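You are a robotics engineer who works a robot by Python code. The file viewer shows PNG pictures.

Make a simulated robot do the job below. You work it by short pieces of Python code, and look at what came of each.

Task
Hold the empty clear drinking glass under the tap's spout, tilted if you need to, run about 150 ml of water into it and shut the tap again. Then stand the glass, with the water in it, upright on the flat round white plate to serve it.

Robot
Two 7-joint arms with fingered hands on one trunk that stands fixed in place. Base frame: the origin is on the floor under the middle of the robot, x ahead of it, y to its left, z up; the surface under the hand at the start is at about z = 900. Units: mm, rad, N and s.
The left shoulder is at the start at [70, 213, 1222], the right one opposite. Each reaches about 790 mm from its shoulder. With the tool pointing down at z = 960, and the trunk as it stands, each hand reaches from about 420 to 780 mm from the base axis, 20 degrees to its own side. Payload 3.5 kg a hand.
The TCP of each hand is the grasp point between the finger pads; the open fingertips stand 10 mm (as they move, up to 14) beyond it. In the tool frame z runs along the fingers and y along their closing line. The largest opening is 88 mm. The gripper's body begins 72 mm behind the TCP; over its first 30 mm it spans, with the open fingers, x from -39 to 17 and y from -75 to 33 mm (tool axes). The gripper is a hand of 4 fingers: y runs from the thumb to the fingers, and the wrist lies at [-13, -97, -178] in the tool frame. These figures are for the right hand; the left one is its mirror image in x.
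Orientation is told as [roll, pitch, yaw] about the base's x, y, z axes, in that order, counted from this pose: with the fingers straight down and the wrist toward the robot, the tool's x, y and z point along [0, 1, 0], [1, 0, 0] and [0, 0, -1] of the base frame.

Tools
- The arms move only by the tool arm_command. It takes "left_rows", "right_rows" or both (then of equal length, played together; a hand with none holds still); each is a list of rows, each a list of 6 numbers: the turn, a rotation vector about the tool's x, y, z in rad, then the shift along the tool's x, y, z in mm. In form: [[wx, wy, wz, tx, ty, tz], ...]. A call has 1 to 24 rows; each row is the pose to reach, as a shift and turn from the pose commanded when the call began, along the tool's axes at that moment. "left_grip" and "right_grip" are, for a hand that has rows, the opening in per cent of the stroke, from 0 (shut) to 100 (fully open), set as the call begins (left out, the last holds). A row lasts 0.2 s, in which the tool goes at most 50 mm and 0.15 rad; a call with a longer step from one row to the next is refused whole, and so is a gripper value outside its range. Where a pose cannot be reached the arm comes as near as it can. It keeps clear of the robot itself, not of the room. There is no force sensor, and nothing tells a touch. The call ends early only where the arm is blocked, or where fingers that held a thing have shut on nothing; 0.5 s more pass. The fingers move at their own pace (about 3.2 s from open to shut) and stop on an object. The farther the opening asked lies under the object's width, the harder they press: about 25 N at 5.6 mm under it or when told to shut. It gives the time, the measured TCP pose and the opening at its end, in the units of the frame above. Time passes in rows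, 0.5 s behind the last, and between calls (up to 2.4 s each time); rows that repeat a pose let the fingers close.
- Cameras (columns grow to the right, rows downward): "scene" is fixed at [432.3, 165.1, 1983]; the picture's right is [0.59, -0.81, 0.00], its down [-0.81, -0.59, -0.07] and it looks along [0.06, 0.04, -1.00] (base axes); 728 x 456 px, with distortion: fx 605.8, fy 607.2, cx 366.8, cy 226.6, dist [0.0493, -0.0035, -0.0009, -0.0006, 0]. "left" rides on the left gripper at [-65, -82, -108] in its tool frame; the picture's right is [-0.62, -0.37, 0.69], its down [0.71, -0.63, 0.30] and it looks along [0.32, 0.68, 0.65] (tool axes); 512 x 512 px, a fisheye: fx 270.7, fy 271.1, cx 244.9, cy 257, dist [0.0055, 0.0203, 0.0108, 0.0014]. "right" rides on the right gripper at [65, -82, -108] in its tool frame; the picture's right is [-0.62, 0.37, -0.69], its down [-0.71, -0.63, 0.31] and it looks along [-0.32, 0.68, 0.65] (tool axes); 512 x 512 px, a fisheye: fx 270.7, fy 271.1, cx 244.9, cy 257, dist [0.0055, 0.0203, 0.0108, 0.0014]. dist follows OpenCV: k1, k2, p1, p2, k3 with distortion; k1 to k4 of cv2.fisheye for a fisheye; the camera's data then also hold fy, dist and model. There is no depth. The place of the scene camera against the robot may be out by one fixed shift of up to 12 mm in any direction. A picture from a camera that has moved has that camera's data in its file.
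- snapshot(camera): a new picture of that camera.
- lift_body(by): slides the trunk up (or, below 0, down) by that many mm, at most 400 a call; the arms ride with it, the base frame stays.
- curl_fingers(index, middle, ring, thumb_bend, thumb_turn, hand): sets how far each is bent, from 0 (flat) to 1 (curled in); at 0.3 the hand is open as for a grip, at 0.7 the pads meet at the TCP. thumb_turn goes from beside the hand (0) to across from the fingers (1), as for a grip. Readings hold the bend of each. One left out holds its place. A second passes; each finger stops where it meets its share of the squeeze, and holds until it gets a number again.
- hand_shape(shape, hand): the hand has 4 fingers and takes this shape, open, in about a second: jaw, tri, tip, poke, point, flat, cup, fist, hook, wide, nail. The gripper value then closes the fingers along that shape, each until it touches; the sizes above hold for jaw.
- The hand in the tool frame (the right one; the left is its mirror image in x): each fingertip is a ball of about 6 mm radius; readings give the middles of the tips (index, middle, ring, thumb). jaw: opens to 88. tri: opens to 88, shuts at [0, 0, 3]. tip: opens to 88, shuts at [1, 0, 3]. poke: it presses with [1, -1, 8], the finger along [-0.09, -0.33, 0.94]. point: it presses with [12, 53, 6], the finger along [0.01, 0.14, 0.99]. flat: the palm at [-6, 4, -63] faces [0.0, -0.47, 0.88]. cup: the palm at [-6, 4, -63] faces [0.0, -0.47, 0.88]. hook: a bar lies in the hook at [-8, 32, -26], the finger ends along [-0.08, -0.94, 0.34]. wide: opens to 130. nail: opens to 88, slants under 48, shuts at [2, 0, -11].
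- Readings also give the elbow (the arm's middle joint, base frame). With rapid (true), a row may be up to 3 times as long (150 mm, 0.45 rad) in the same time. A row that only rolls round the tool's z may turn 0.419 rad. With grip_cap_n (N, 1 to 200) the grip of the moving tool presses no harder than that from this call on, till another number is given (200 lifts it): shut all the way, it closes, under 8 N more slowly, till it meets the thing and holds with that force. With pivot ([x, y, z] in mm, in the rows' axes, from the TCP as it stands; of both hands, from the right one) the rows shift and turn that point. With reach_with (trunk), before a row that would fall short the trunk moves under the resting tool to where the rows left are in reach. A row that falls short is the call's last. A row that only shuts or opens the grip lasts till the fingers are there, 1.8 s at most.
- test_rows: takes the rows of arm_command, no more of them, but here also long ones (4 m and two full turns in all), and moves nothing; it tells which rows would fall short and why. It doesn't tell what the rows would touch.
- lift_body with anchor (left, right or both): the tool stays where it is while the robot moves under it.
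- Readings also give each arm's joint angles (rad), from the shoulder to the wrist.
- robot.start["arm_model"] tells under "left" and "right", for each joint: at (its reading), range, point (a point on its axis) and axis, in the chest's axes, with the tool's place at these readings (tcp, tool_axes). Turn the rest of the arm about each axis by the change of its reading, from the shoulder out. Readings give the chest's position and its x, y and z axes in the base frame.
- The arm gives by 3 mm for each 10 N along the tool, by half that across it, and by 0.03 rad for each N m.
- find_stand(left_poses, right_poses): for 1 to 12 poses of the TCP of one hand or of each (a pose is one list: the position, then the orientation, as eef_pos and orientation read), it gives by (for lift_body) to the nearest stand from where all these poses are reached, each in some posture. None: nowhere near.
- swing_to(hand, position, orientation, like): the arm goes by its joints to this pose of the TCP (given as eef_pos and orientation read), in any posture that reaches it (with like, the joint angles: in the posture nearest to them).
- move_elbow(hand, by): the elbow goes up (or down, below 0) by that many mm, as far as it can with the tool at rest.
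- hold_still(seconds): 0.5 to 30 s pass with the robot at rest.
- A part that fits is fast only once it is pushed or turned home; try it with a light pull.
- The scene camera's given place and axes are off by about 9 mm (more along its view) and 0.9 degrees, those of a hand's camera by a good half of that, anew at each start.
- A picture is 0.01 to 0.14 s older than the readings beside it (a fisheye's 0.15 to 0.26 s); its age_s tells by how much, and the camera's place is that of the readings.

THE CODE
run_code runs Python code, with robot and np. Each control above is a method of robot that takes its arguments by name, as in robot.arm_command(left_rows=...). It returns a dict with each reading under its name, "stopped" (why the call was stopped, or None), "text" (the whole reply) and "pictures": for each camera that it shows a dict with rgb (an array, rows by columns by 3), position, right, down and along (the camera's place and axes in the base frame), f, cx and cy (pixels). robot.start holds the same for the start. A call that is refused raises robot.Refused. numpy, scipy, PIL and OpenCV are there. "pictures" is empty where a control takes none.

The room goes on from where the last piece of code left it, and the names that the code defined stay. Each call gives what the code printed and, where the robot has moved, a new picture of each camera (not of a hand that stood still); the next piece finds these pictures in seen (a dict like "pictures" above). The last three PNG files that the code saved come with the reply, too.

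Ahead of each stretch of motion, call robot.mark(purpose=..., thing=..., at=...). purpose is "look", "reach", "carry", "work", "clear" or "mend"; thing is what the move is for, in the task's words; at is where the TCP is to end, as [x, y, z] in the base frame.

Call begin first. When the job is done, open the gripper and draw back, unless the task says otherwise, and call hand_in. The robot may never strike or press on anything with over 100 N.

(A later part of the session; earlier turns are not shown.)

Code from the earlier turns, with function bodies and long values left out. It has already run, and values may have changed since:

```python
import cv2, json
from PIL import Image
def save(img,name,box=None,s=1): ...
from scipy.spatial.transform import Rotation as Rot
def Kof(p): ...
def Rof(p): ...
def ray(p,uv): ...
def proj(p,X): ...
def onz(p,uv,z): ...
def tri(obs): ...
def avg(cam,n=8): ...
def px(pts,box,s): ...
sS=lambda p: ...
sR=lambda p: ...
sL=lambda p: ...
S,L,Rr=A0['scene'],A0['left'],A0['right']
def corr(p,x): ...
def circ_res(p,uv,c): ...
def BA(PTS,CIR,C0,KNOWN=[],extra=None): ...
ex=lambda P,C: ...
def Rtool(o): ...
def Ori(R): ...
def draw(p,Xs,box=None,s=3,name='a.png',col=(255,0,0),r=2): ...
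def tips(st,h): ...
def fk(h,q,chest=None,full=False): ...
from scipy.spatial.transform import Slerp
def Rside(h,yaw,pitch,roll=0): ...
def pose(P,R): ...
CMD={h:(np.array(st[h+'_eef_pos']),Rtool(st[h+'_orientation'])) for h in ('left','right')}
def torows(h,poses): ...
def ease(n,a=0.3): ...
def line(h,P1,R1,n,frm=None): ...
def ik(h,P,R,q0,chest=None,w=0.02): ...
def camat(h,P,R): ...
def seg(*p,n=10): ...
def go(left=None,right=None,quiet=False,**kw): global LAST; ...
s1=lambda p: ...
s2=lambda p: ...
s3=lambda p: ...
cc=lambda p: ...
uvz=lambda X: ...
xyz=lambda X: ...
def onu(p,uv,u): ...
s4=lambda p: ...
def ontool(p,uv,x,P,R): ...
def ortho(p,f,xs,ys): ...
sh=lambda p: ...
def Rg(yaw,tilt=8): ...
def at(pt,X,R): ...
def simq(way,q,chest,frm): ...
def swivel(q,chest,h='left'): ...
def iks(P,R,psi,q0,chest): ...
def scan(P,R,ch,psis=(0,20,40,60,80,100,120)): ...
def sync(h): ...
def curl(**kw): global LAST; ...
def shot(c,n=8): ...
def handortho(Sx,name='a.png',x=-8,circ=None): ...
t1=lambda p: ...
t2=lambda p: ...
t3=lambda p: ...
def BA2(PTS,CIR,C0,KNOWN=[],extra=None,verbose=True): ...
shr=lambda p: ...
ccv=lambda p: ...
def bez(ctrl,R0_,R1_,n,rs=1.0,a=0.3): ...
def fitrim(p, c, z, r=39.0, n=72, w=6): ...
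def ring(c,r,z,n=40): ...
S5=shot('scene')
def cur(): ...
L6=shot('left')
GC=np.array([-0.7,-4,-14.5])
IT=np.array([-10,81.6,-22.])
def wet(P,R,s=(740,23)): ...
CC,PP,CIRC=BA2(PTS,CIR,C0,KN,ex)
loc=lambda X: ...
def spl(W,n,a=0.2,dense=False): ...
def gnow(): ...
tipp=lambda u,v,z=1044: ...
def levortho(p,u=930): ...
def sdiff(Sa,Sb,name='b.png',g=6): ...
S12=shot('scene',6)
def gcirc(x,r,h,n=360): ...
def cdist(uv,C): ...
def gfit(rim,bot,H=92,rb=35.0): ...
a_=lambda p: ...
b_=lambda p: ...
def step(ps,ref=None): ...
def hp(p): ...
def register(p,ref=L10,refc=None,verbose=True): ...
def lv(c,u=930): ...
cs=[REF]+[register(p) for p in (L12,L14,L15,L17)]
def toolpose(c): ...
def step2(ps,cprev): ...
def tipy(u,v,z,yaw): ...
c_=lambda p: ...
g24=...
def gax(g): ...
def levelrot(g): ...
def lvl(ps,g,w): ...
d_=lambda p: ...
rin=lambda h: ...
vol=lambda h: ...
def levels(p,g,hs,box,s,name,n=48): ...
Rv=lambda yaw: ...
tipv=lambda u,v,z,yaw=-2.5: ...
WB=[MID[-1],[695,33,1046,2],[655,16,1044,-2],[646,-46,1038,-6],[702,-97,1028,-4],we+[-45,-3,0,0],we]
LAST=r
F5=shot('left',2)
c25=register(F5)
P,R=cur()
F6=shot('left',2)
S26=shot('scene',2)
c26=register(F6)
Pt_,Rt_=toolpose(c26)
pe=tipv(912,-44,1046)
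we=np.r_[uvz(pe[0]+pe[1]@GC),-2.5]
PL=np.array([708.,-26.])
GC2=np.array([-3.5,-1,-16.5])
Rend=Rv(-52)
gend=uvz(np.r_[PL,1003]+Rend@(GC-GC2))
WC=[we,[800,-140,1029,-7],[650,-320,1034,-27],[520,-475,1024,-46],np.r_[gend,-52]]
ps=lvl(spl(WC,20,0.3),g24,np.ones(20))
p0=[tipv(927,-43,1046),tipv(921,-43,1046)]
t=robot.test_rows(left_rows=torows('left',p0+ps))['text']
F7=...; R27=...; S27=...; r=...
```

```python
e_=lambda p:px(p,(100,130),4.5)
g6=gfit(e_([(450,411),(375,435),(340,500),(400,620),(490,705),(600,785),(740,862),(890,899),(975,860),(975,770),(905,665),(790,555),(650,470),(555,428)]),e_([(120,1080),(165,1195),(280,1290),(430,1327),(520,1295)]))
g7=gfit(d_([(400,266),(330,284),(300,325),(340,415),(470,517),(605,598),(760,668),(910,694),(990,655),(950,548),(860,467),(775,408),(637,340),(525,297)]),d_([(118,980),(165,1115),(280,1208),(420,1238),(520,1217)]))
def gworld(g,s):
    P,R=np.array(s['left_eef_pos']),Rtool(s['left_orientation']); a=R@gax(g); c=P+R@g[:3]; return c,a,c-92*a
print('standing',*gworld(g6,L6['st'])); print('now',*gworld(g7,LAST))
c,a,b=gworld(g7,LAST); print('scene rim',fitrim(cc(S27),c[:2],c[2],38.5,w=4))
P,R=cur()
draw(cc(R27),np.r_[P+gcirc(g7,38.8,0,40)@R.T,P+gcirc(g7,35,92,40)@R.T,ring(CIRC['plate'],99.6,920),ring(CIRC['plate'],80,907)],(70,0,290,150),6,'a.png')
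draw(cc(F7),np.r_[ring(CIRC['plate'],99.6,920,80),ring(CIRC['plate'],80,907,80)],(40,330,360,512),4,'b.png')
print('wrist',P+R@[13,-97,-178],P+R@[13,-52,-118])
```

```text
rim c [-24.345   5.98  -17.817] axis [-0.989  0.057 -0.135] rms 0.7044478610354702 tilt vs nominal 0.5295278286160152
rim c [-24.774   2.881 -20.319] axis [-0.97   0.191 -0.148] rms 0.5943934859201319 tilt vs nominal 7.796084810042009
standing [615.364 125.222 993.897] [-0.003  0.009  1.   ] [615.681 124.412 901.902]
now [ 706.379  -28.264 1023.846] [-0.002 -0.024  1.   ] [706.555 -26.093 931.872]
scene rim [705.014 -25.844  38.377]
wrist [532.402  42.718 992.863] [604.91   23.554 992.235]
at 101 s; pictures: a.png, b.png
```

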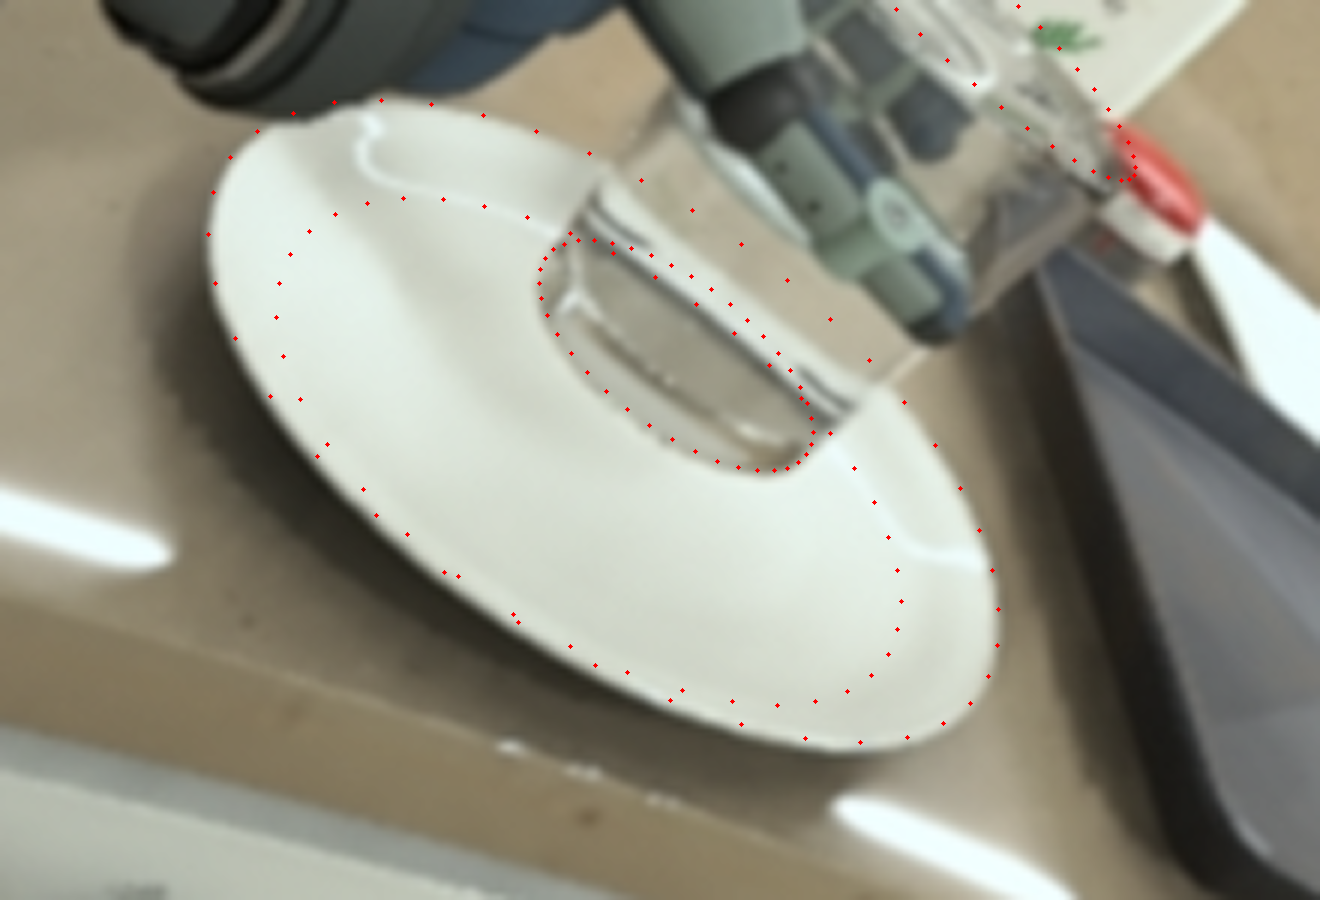

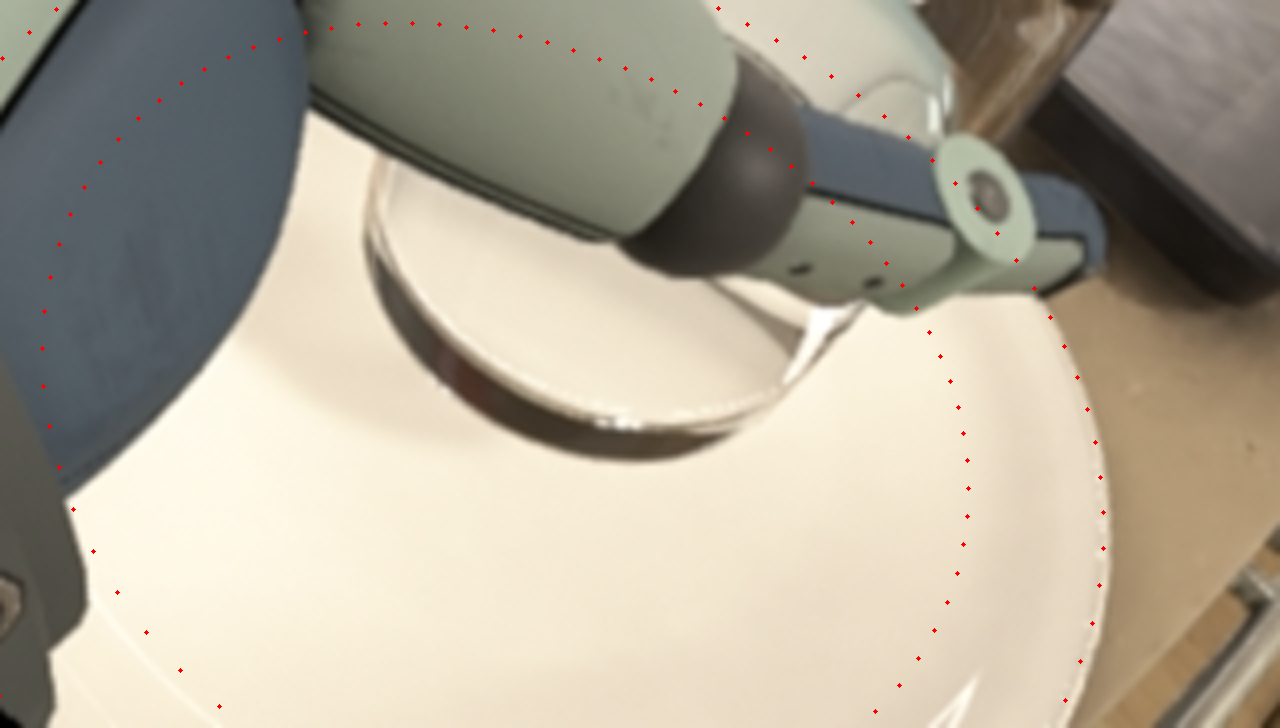

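```python
Pc,Rc_=CMD['left']; BT=g7[:3]-92*gax(g7)
Rn=Rot.from_rotvec([-0.028,0,0]).as_matrix()@Rc_
Pn=Pc+Rc_@BT+[1.5,0,-25]-Rn@BT
sl=Slerp([0,1],Rot.from_matrix([Rc_,Rn])); B0=Pc+Rc_@BT
ps=[]
for s_ in (0.15,0.42,0.66,0.83,0.93,1.0):
    Ri=sl(min(1,s_/0.8)).as_matrix(); ps.append((B0+np.array([1.5,0,-25])*s_-Ri@BT,Ri))
robot.mark(purpose='carry',thing='glass with the water, onto the flat round white plate',at=[float(v) for v in Pn])
r=go(left=ps); print(r['left_bend'],r['left_fingertips'])
F8=shot('left',4); R28=shot('right',4); S28=shot('scene',4)
print(gworld(g7,LAST))
save(np.hstack([p['rgb'][200:460,105:345] for p in (F7,F8)]),'a.png',None,3.1)
P,R=cur()
draw(cc(R28),np.r_[P+gcirc(g7,38.8,0,40)@R.T,P+gcirc(g7,35,92,40)@R.T],(70,0,290,150),6,'b.png')
```

```text
left t 102.9 pos [721.4, -36.1, 972.2] err [ 0.6 -0.8 -0.3] [ 0.001  0.001 -0.004] gap 115.1 q [2.131, -0.204, 0.321, 1.367, 0.124, 0.826, 1.253] elbow [325.4, 147.1, 1158.5] chest [5.1, -0.8, 1031.5]
[0.0, 0.44, 0.46, 0.38, 0.95] [[-10.2, 80.5, -20.9], [11.7, 33.3, 5.1], [24.7, 32.2, 1.4], [-3.3, -47.6, 2.1]]
(array([709.481, -24.475, 999.727]), array([-0.002,  0.005,  1.   ]), array([709.672, -24.902, 907.728]))
at 103 s; pictures: scene, left, a.png, b.png
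```

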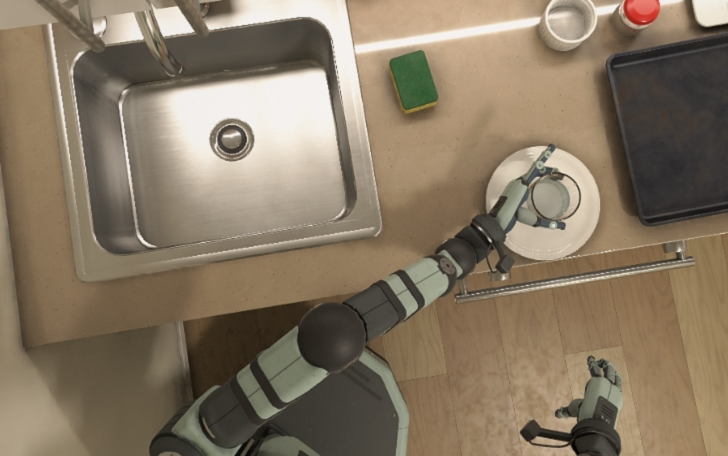

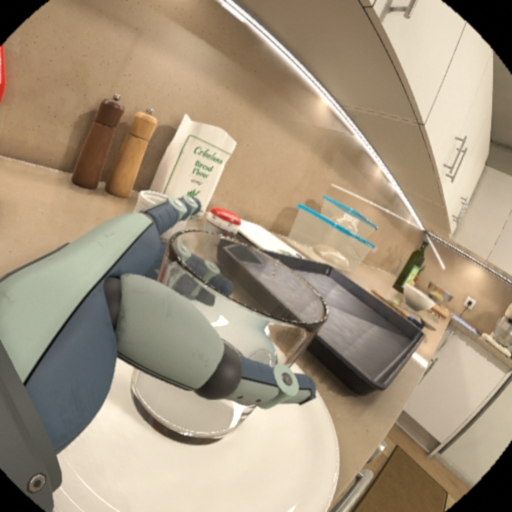

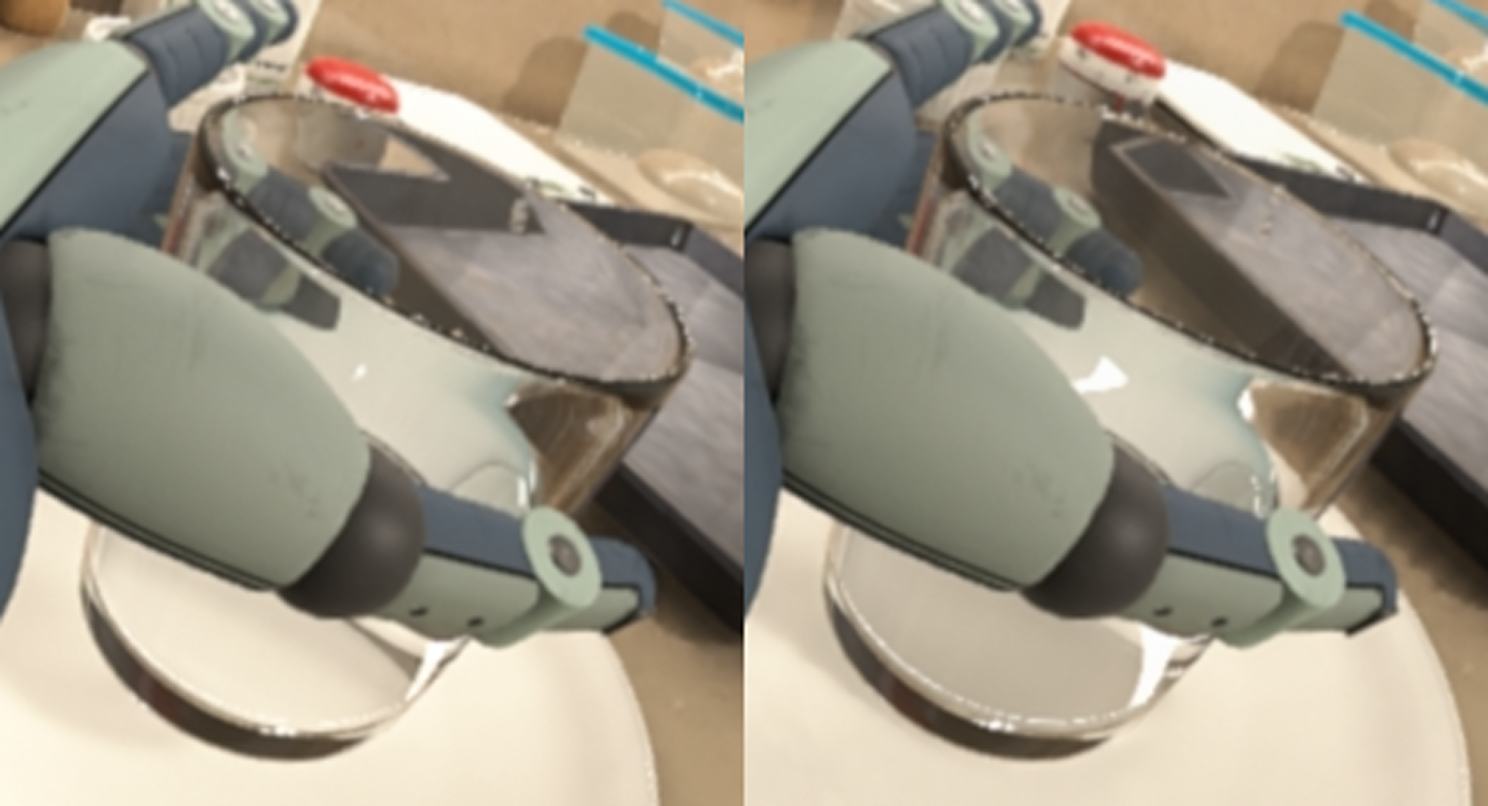

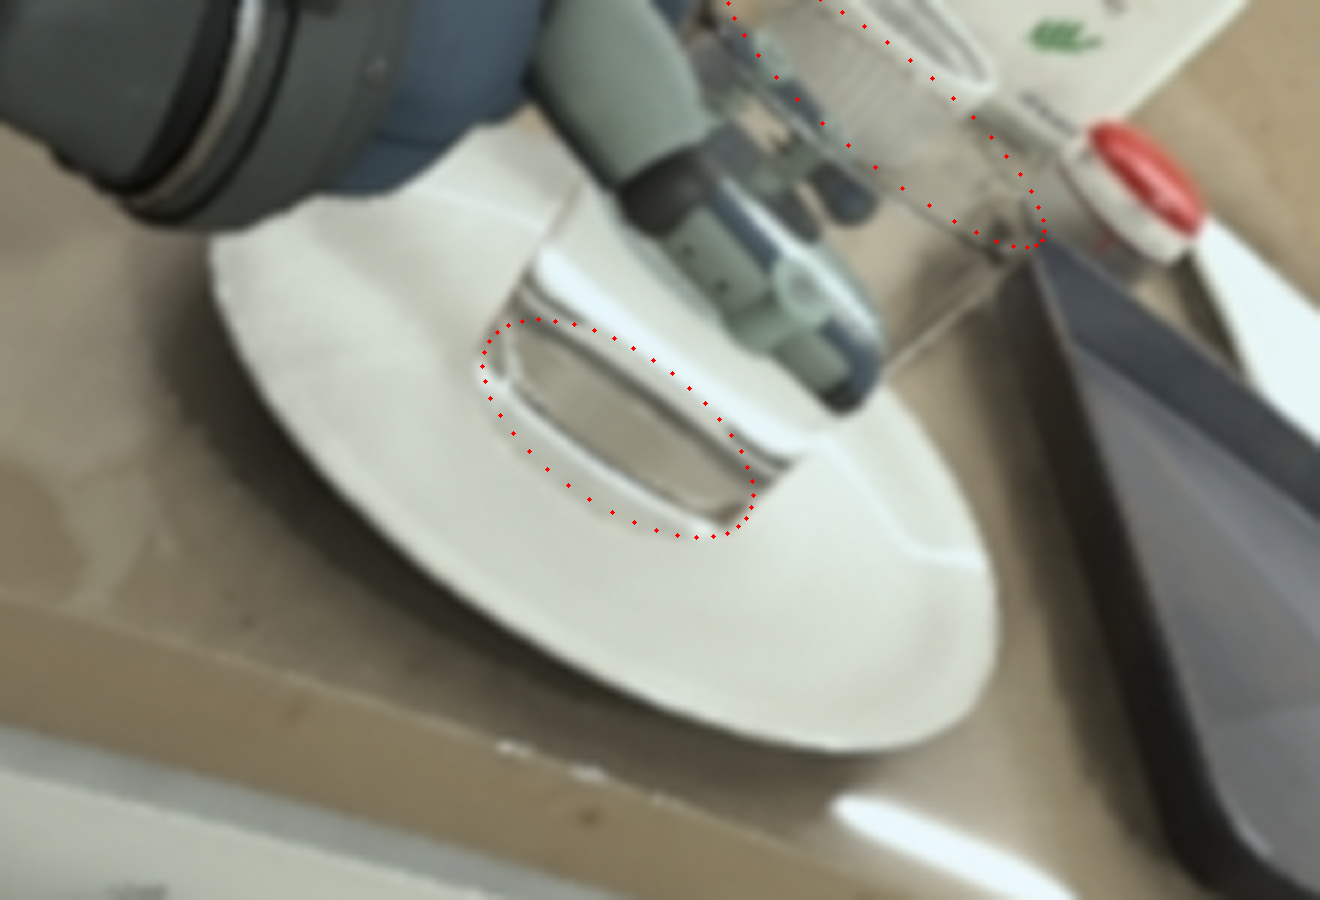

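```python
r=go(left=[(CMD['left'][0]+[0,0,-2.5],CMD['left'][1])]); print(r['left_bend'],r['left_fingertips'])
F9=shot('left',4); R29=shot('right',4); print(gworld(g7,LAST))
def dif(a,b,box,g=4):
    A=a['rgb'][box[1]:box[3],box[0]:box[2]].astype(float); B=b['rgb'][box[1]:box[3],box[0]:box[2]].astype(float); A*=B.mean()/A.mean()
    return np.hstack([B,np.clip(128+g*(B-A),0,255)]).astype(np.uint8)
save(dif(F8,F9,(105,200,345,460)),'a.png',None,3.1); save(dif(R28,R29,(100,0,250,130)),'b.png',None,5)
```

```text
left t 103.3 pos [721.3, -36.0, 971.7] err [ 0.5 -0.7  1.7] [-0.001 -0.003 -0.005] gap 115.1 q [2.128, -0.204, 0.321, 1.365, 0.124, 0.829, 1.253] elbow [325.4, 147.1, 1158.5] chest [4.9, -0.7, 1031.6]
[0.0, 0.44, 0.46, 0.38, 0.95] [[-10.2, 80.5, -20.9], [11.7, 33.3, 5.1], [24.7, 32.2, 1.4], [-3.3, -47.6, 2.1]]
(array([709.28 , -24.314, 999.158]), array([-0.006,  0.007,  1.   ]), array([709.837, -24.915, 907.161]))
at 103 s; pictures: scene, a.png, b.png
```

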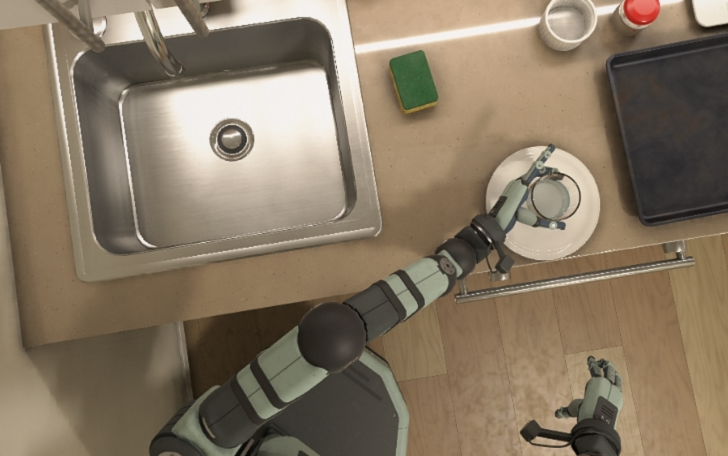

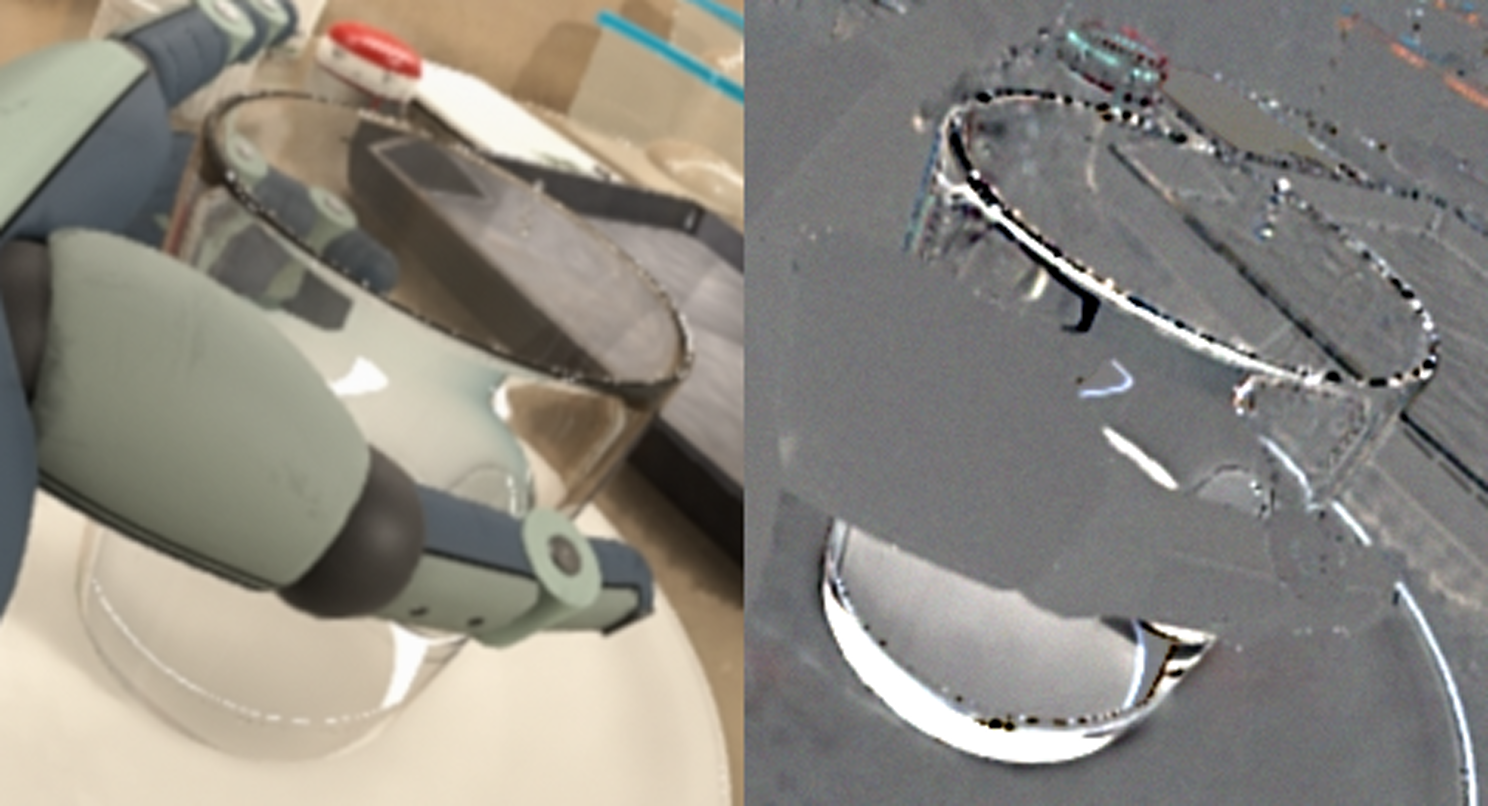

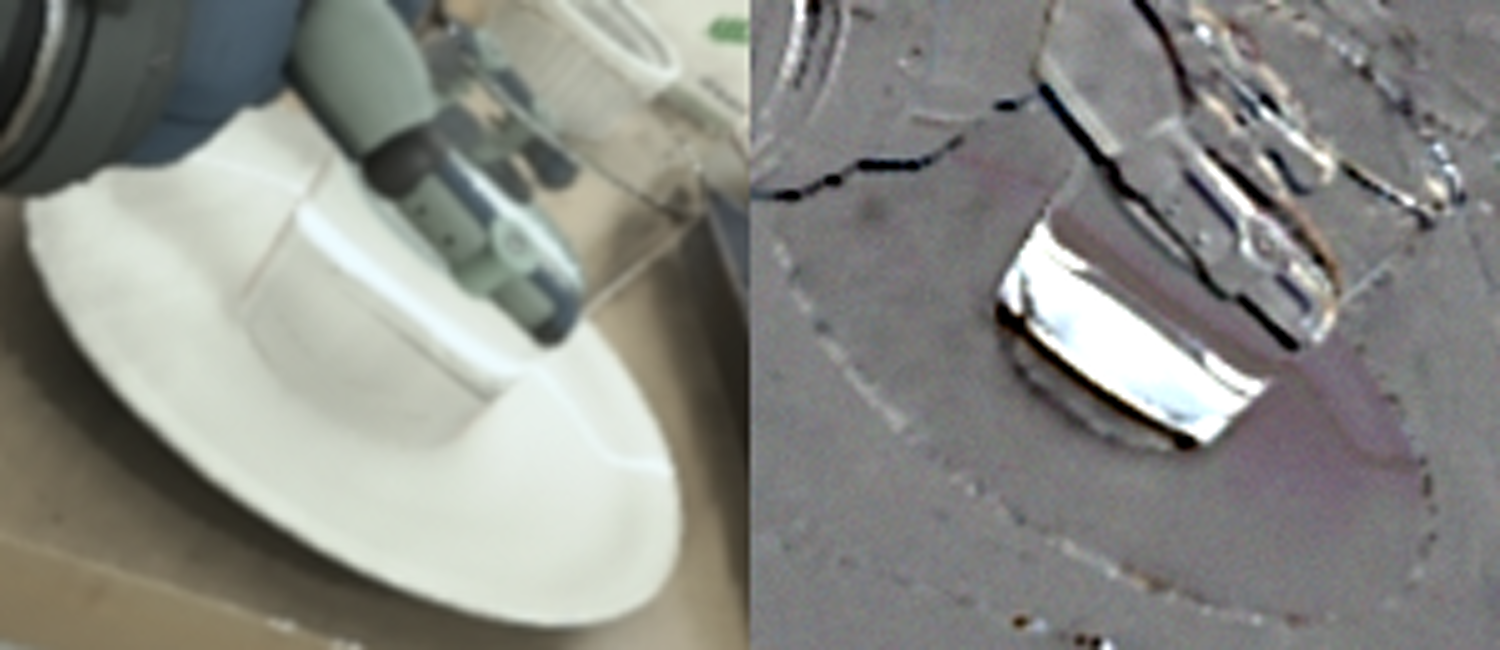

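```python
Pc,Rc_=CMD['left']; zt=Rc_[:,2].copy(); zt[2]=0; zt/=np.linalg.norm(zt); yt=np.array([-zt[1],zt[0],0])
Pe=Pc-135*zt-12*yt+[0,0,65]
robot.mark(purpose='clear',thing='glass on the plate',at=[float(v) for v in Pe])
r=curl(middle=0.17,ring=0.17,thumb_bend=0.12)
F10=shot('left',4); S30=shot('scene',4); handortho(S30)
G=fitrim(cc(S30),[708,-25],999,38.5,w=5); print(G)
ps=bez([Pc,Pc-75*zt-5*yt+[0,0,6],Pe],Rc_,Rg(-48),10,1.0,0.35)
for P,R in ps:
    T=P+np.array(LAST['left_fingertips'])@R.T; print(P.round(),(np.linalg.norm(T[:,:2]-G[:2],axis=1)-45).round())
```

```text
t 104.4 [719.4, -35.6, 969.9] bend [0.0, 0.17, 0.18, 0.07, 1.0] tips [[-10.2, 80.5, -20.9], [10.9, 67.3, -1.1], [24.9, 63.8, -5.7], [4.1, -61.6, -4.2]] gap 129.7 None
[706.266 -22.379  38.307]
[719. -34. 970.] [35. 28. 26. 13.]
[713. -27. 971.] [35. 26. 25. 13.]
[701. -14. 975.] [39. 25. 25. 16.]
[685.   2. 981.] [48. 31. 33. 27.]
[670.  18. 990.] [61. 42. 45. 41.]
[ 656.   32. 1002.] [76. 56. 60. 57.]
[ 642.   46. 1015.] [91. 71. 75. 73.]
[ 632.   56. 1027.] [103.  82.  87.  85.]
[ 627.   60. 1033.] [109.  88.  93.  91.]
[ 626.   62. 1035.] [110.  90.  94.  92.]
at 104 s; pictures: scene, left, a.png
```

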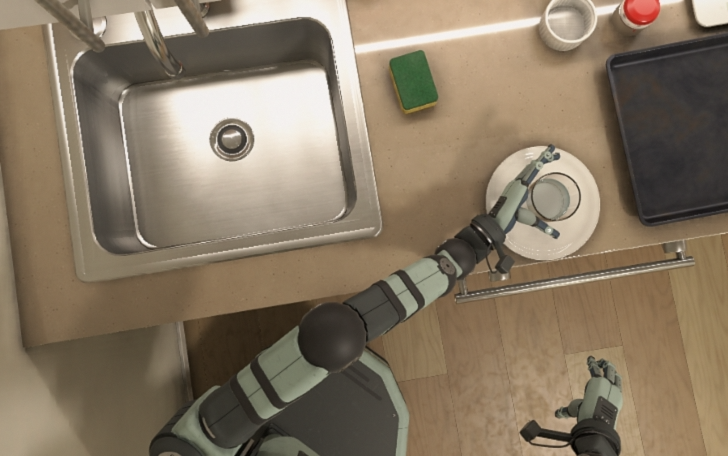

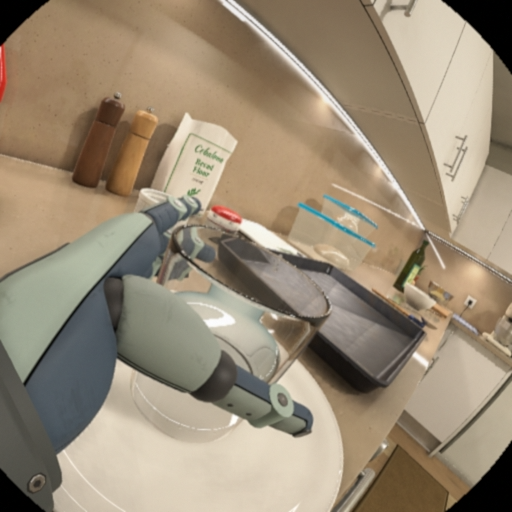

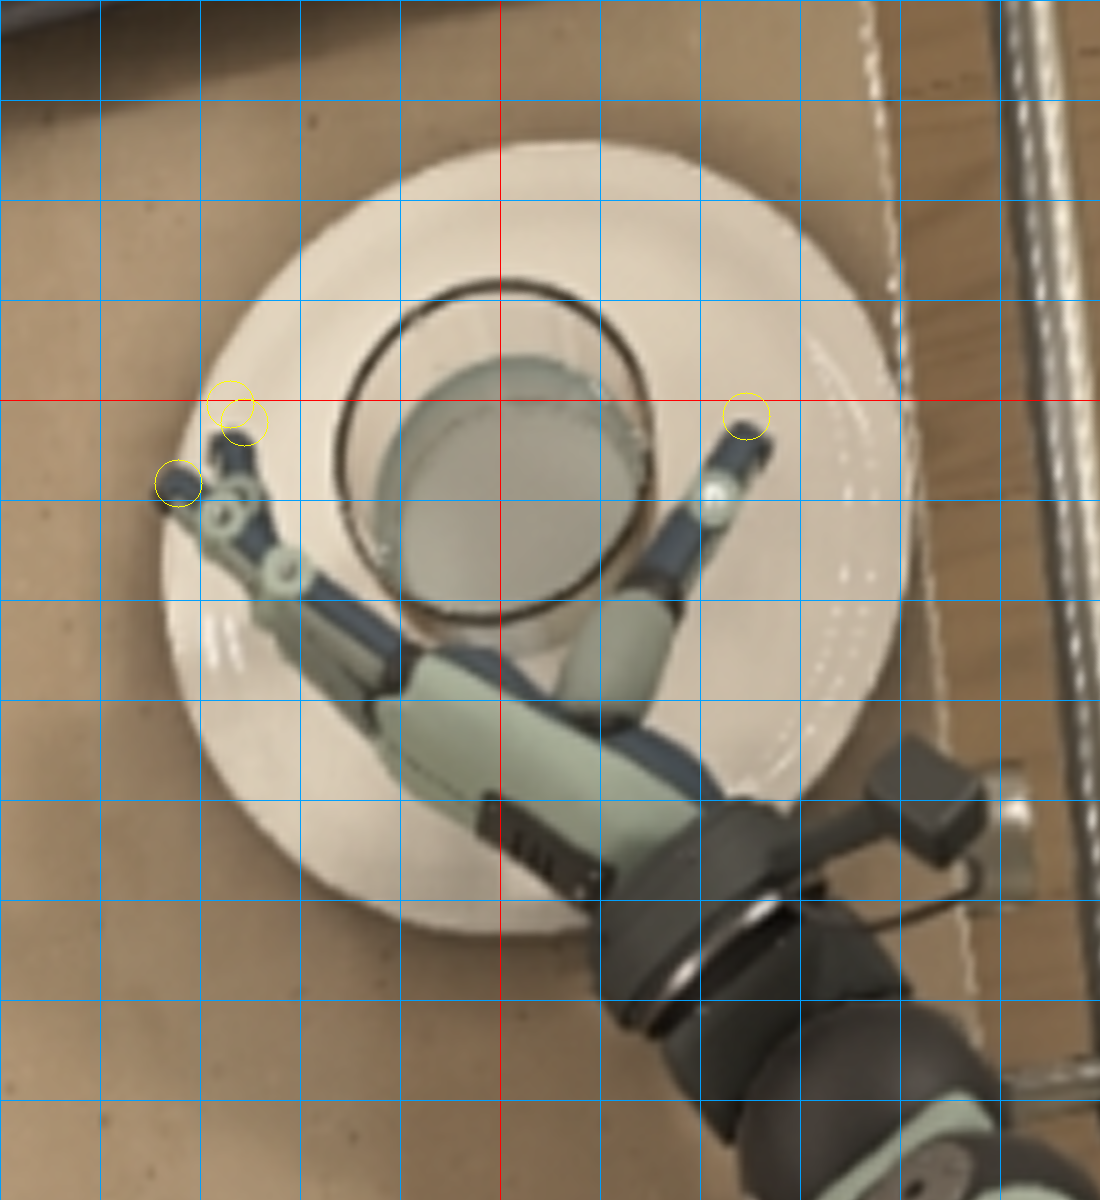

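```python
robot.mark(purpose='clear',thing='glass on the plate',at=[float(v) for v in Pe])
r=go(left=ps)
F11=shot('left',8); R31=shot('right',8); S31=shot('scene',8)
G=fitrim(cc(S31),[708,-25],999,38.5,w=5); print(G)
X=np.r_[ring(G,38.8,999),ring(G,rin(41),999-41),ring(G,33,917),ring(G,35,907)]
u=proj(cc(F11),[G[0],G[1],955]).round().astype(int); bx=(int(u[0])-75,int(u[1])-75,int(u[0])+75,int(u[1])+75); print(bx)
draw(cc(F11),X,bx,8,'a.png'); draw(cc(R31),X,(130,0,265,105),10,'b.png')
d=np.abs(S31['rgb'].astype(int)-S['rgb']); save(np.clip(d*4,0,255).astype(np.uint8),'c.png',None,1.8)
```

```text
left t 107.4 pos [624.2, 60.3, 1034.5] err [-1.8 -1.3 -0.5] [-0.001  0.001 -0.007] gap 129.1 q [2.552, 0.042, 0.326, 1.986, 0.115, 0.916, 1.333] elbow [255.2, 217.3, 1263.6] chest [3.5, -0.9, 1031.4]
[706.166 -22.387  38.37 ]
(220, 296, 370, 446)
at 107 s; pictures: scene, left, a.png, b.png, c.png
```

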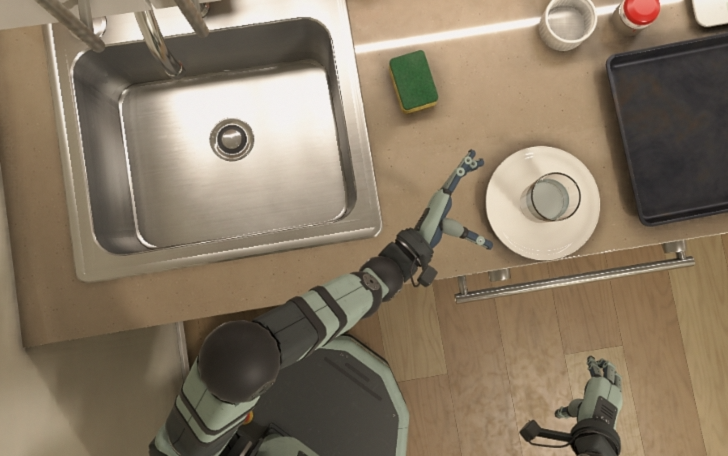

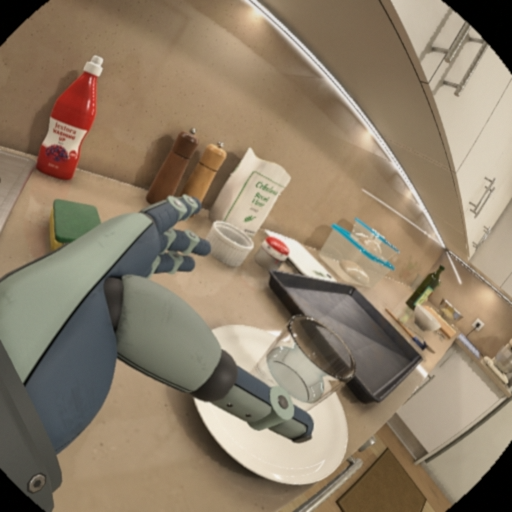

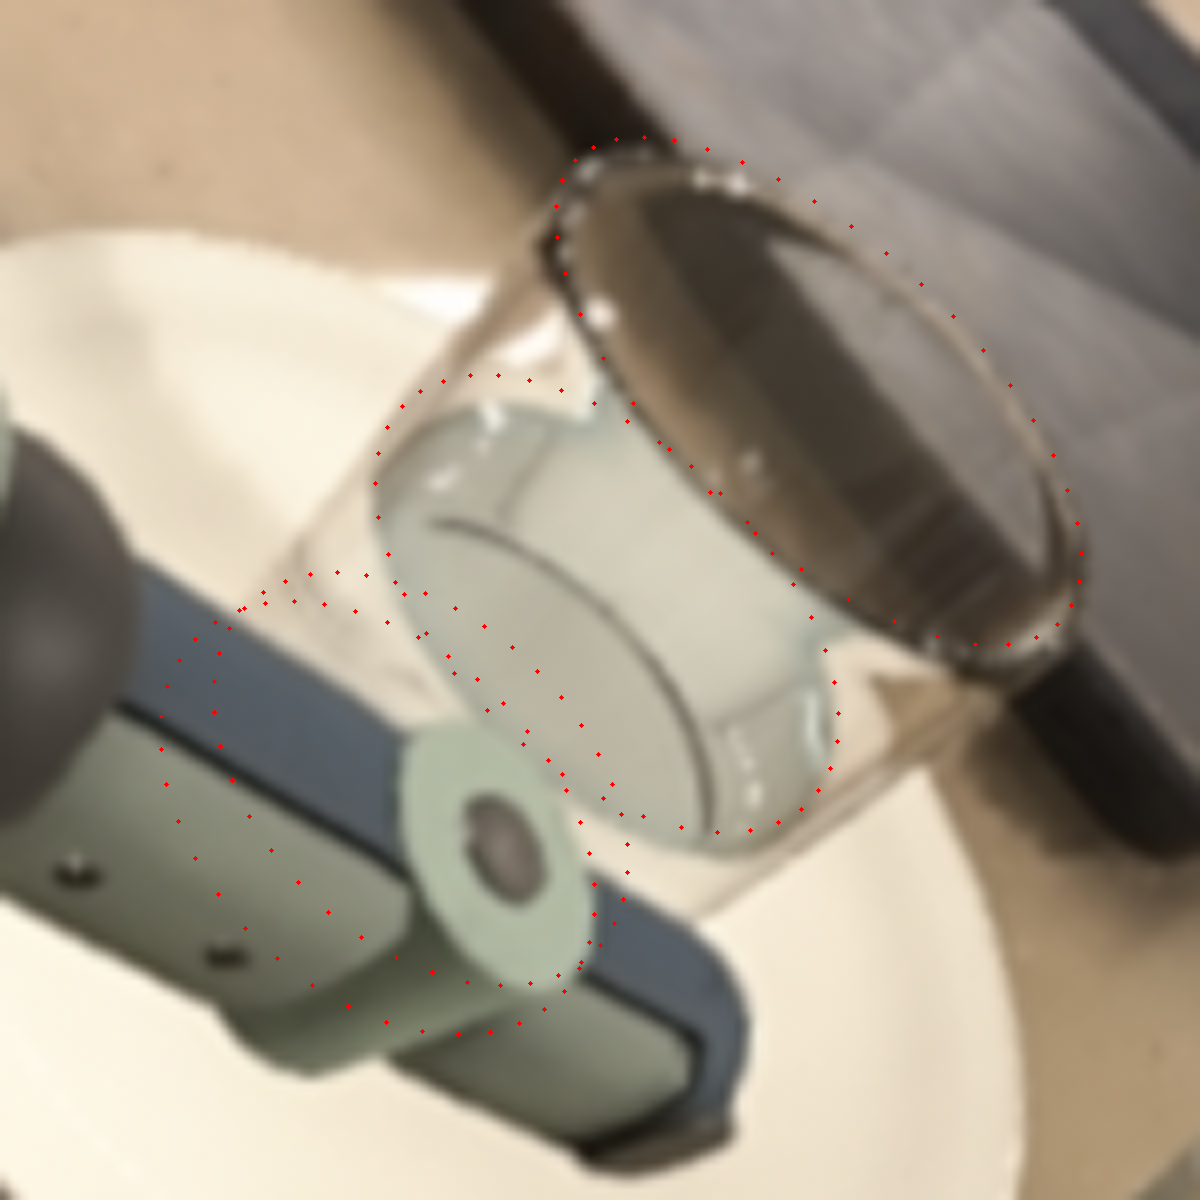

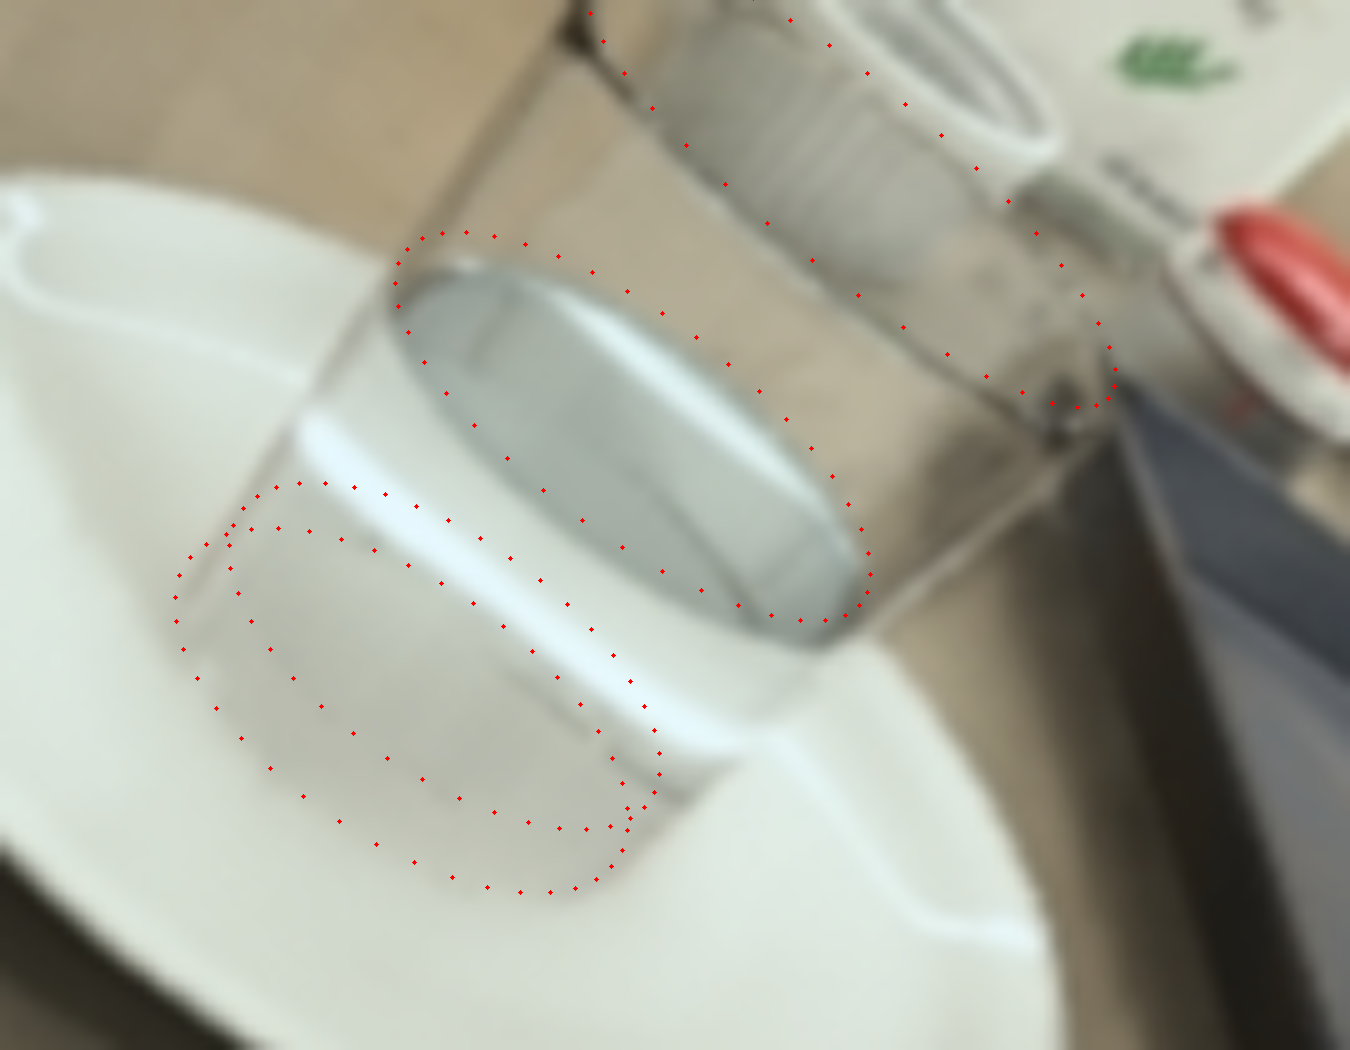

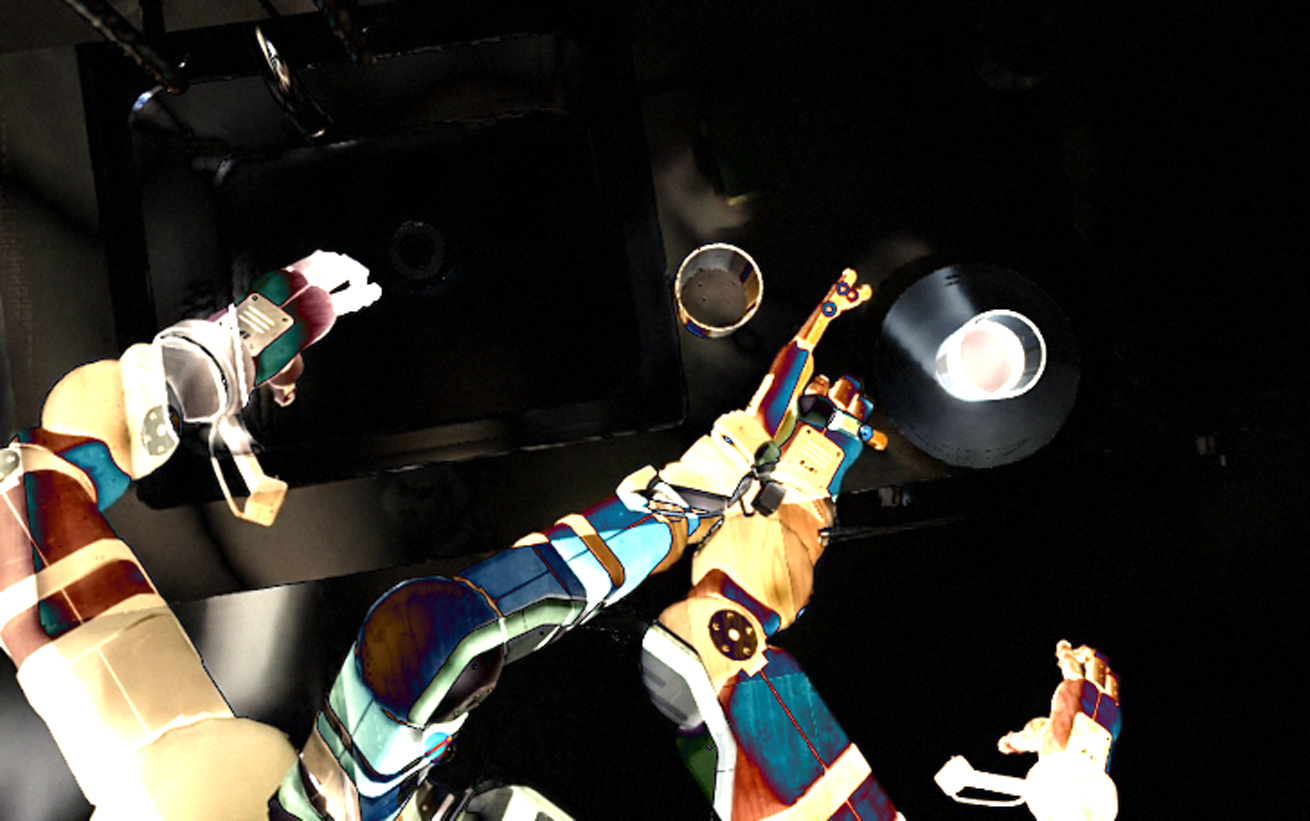

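Request:
hand_in()

```text
Handed in.
```

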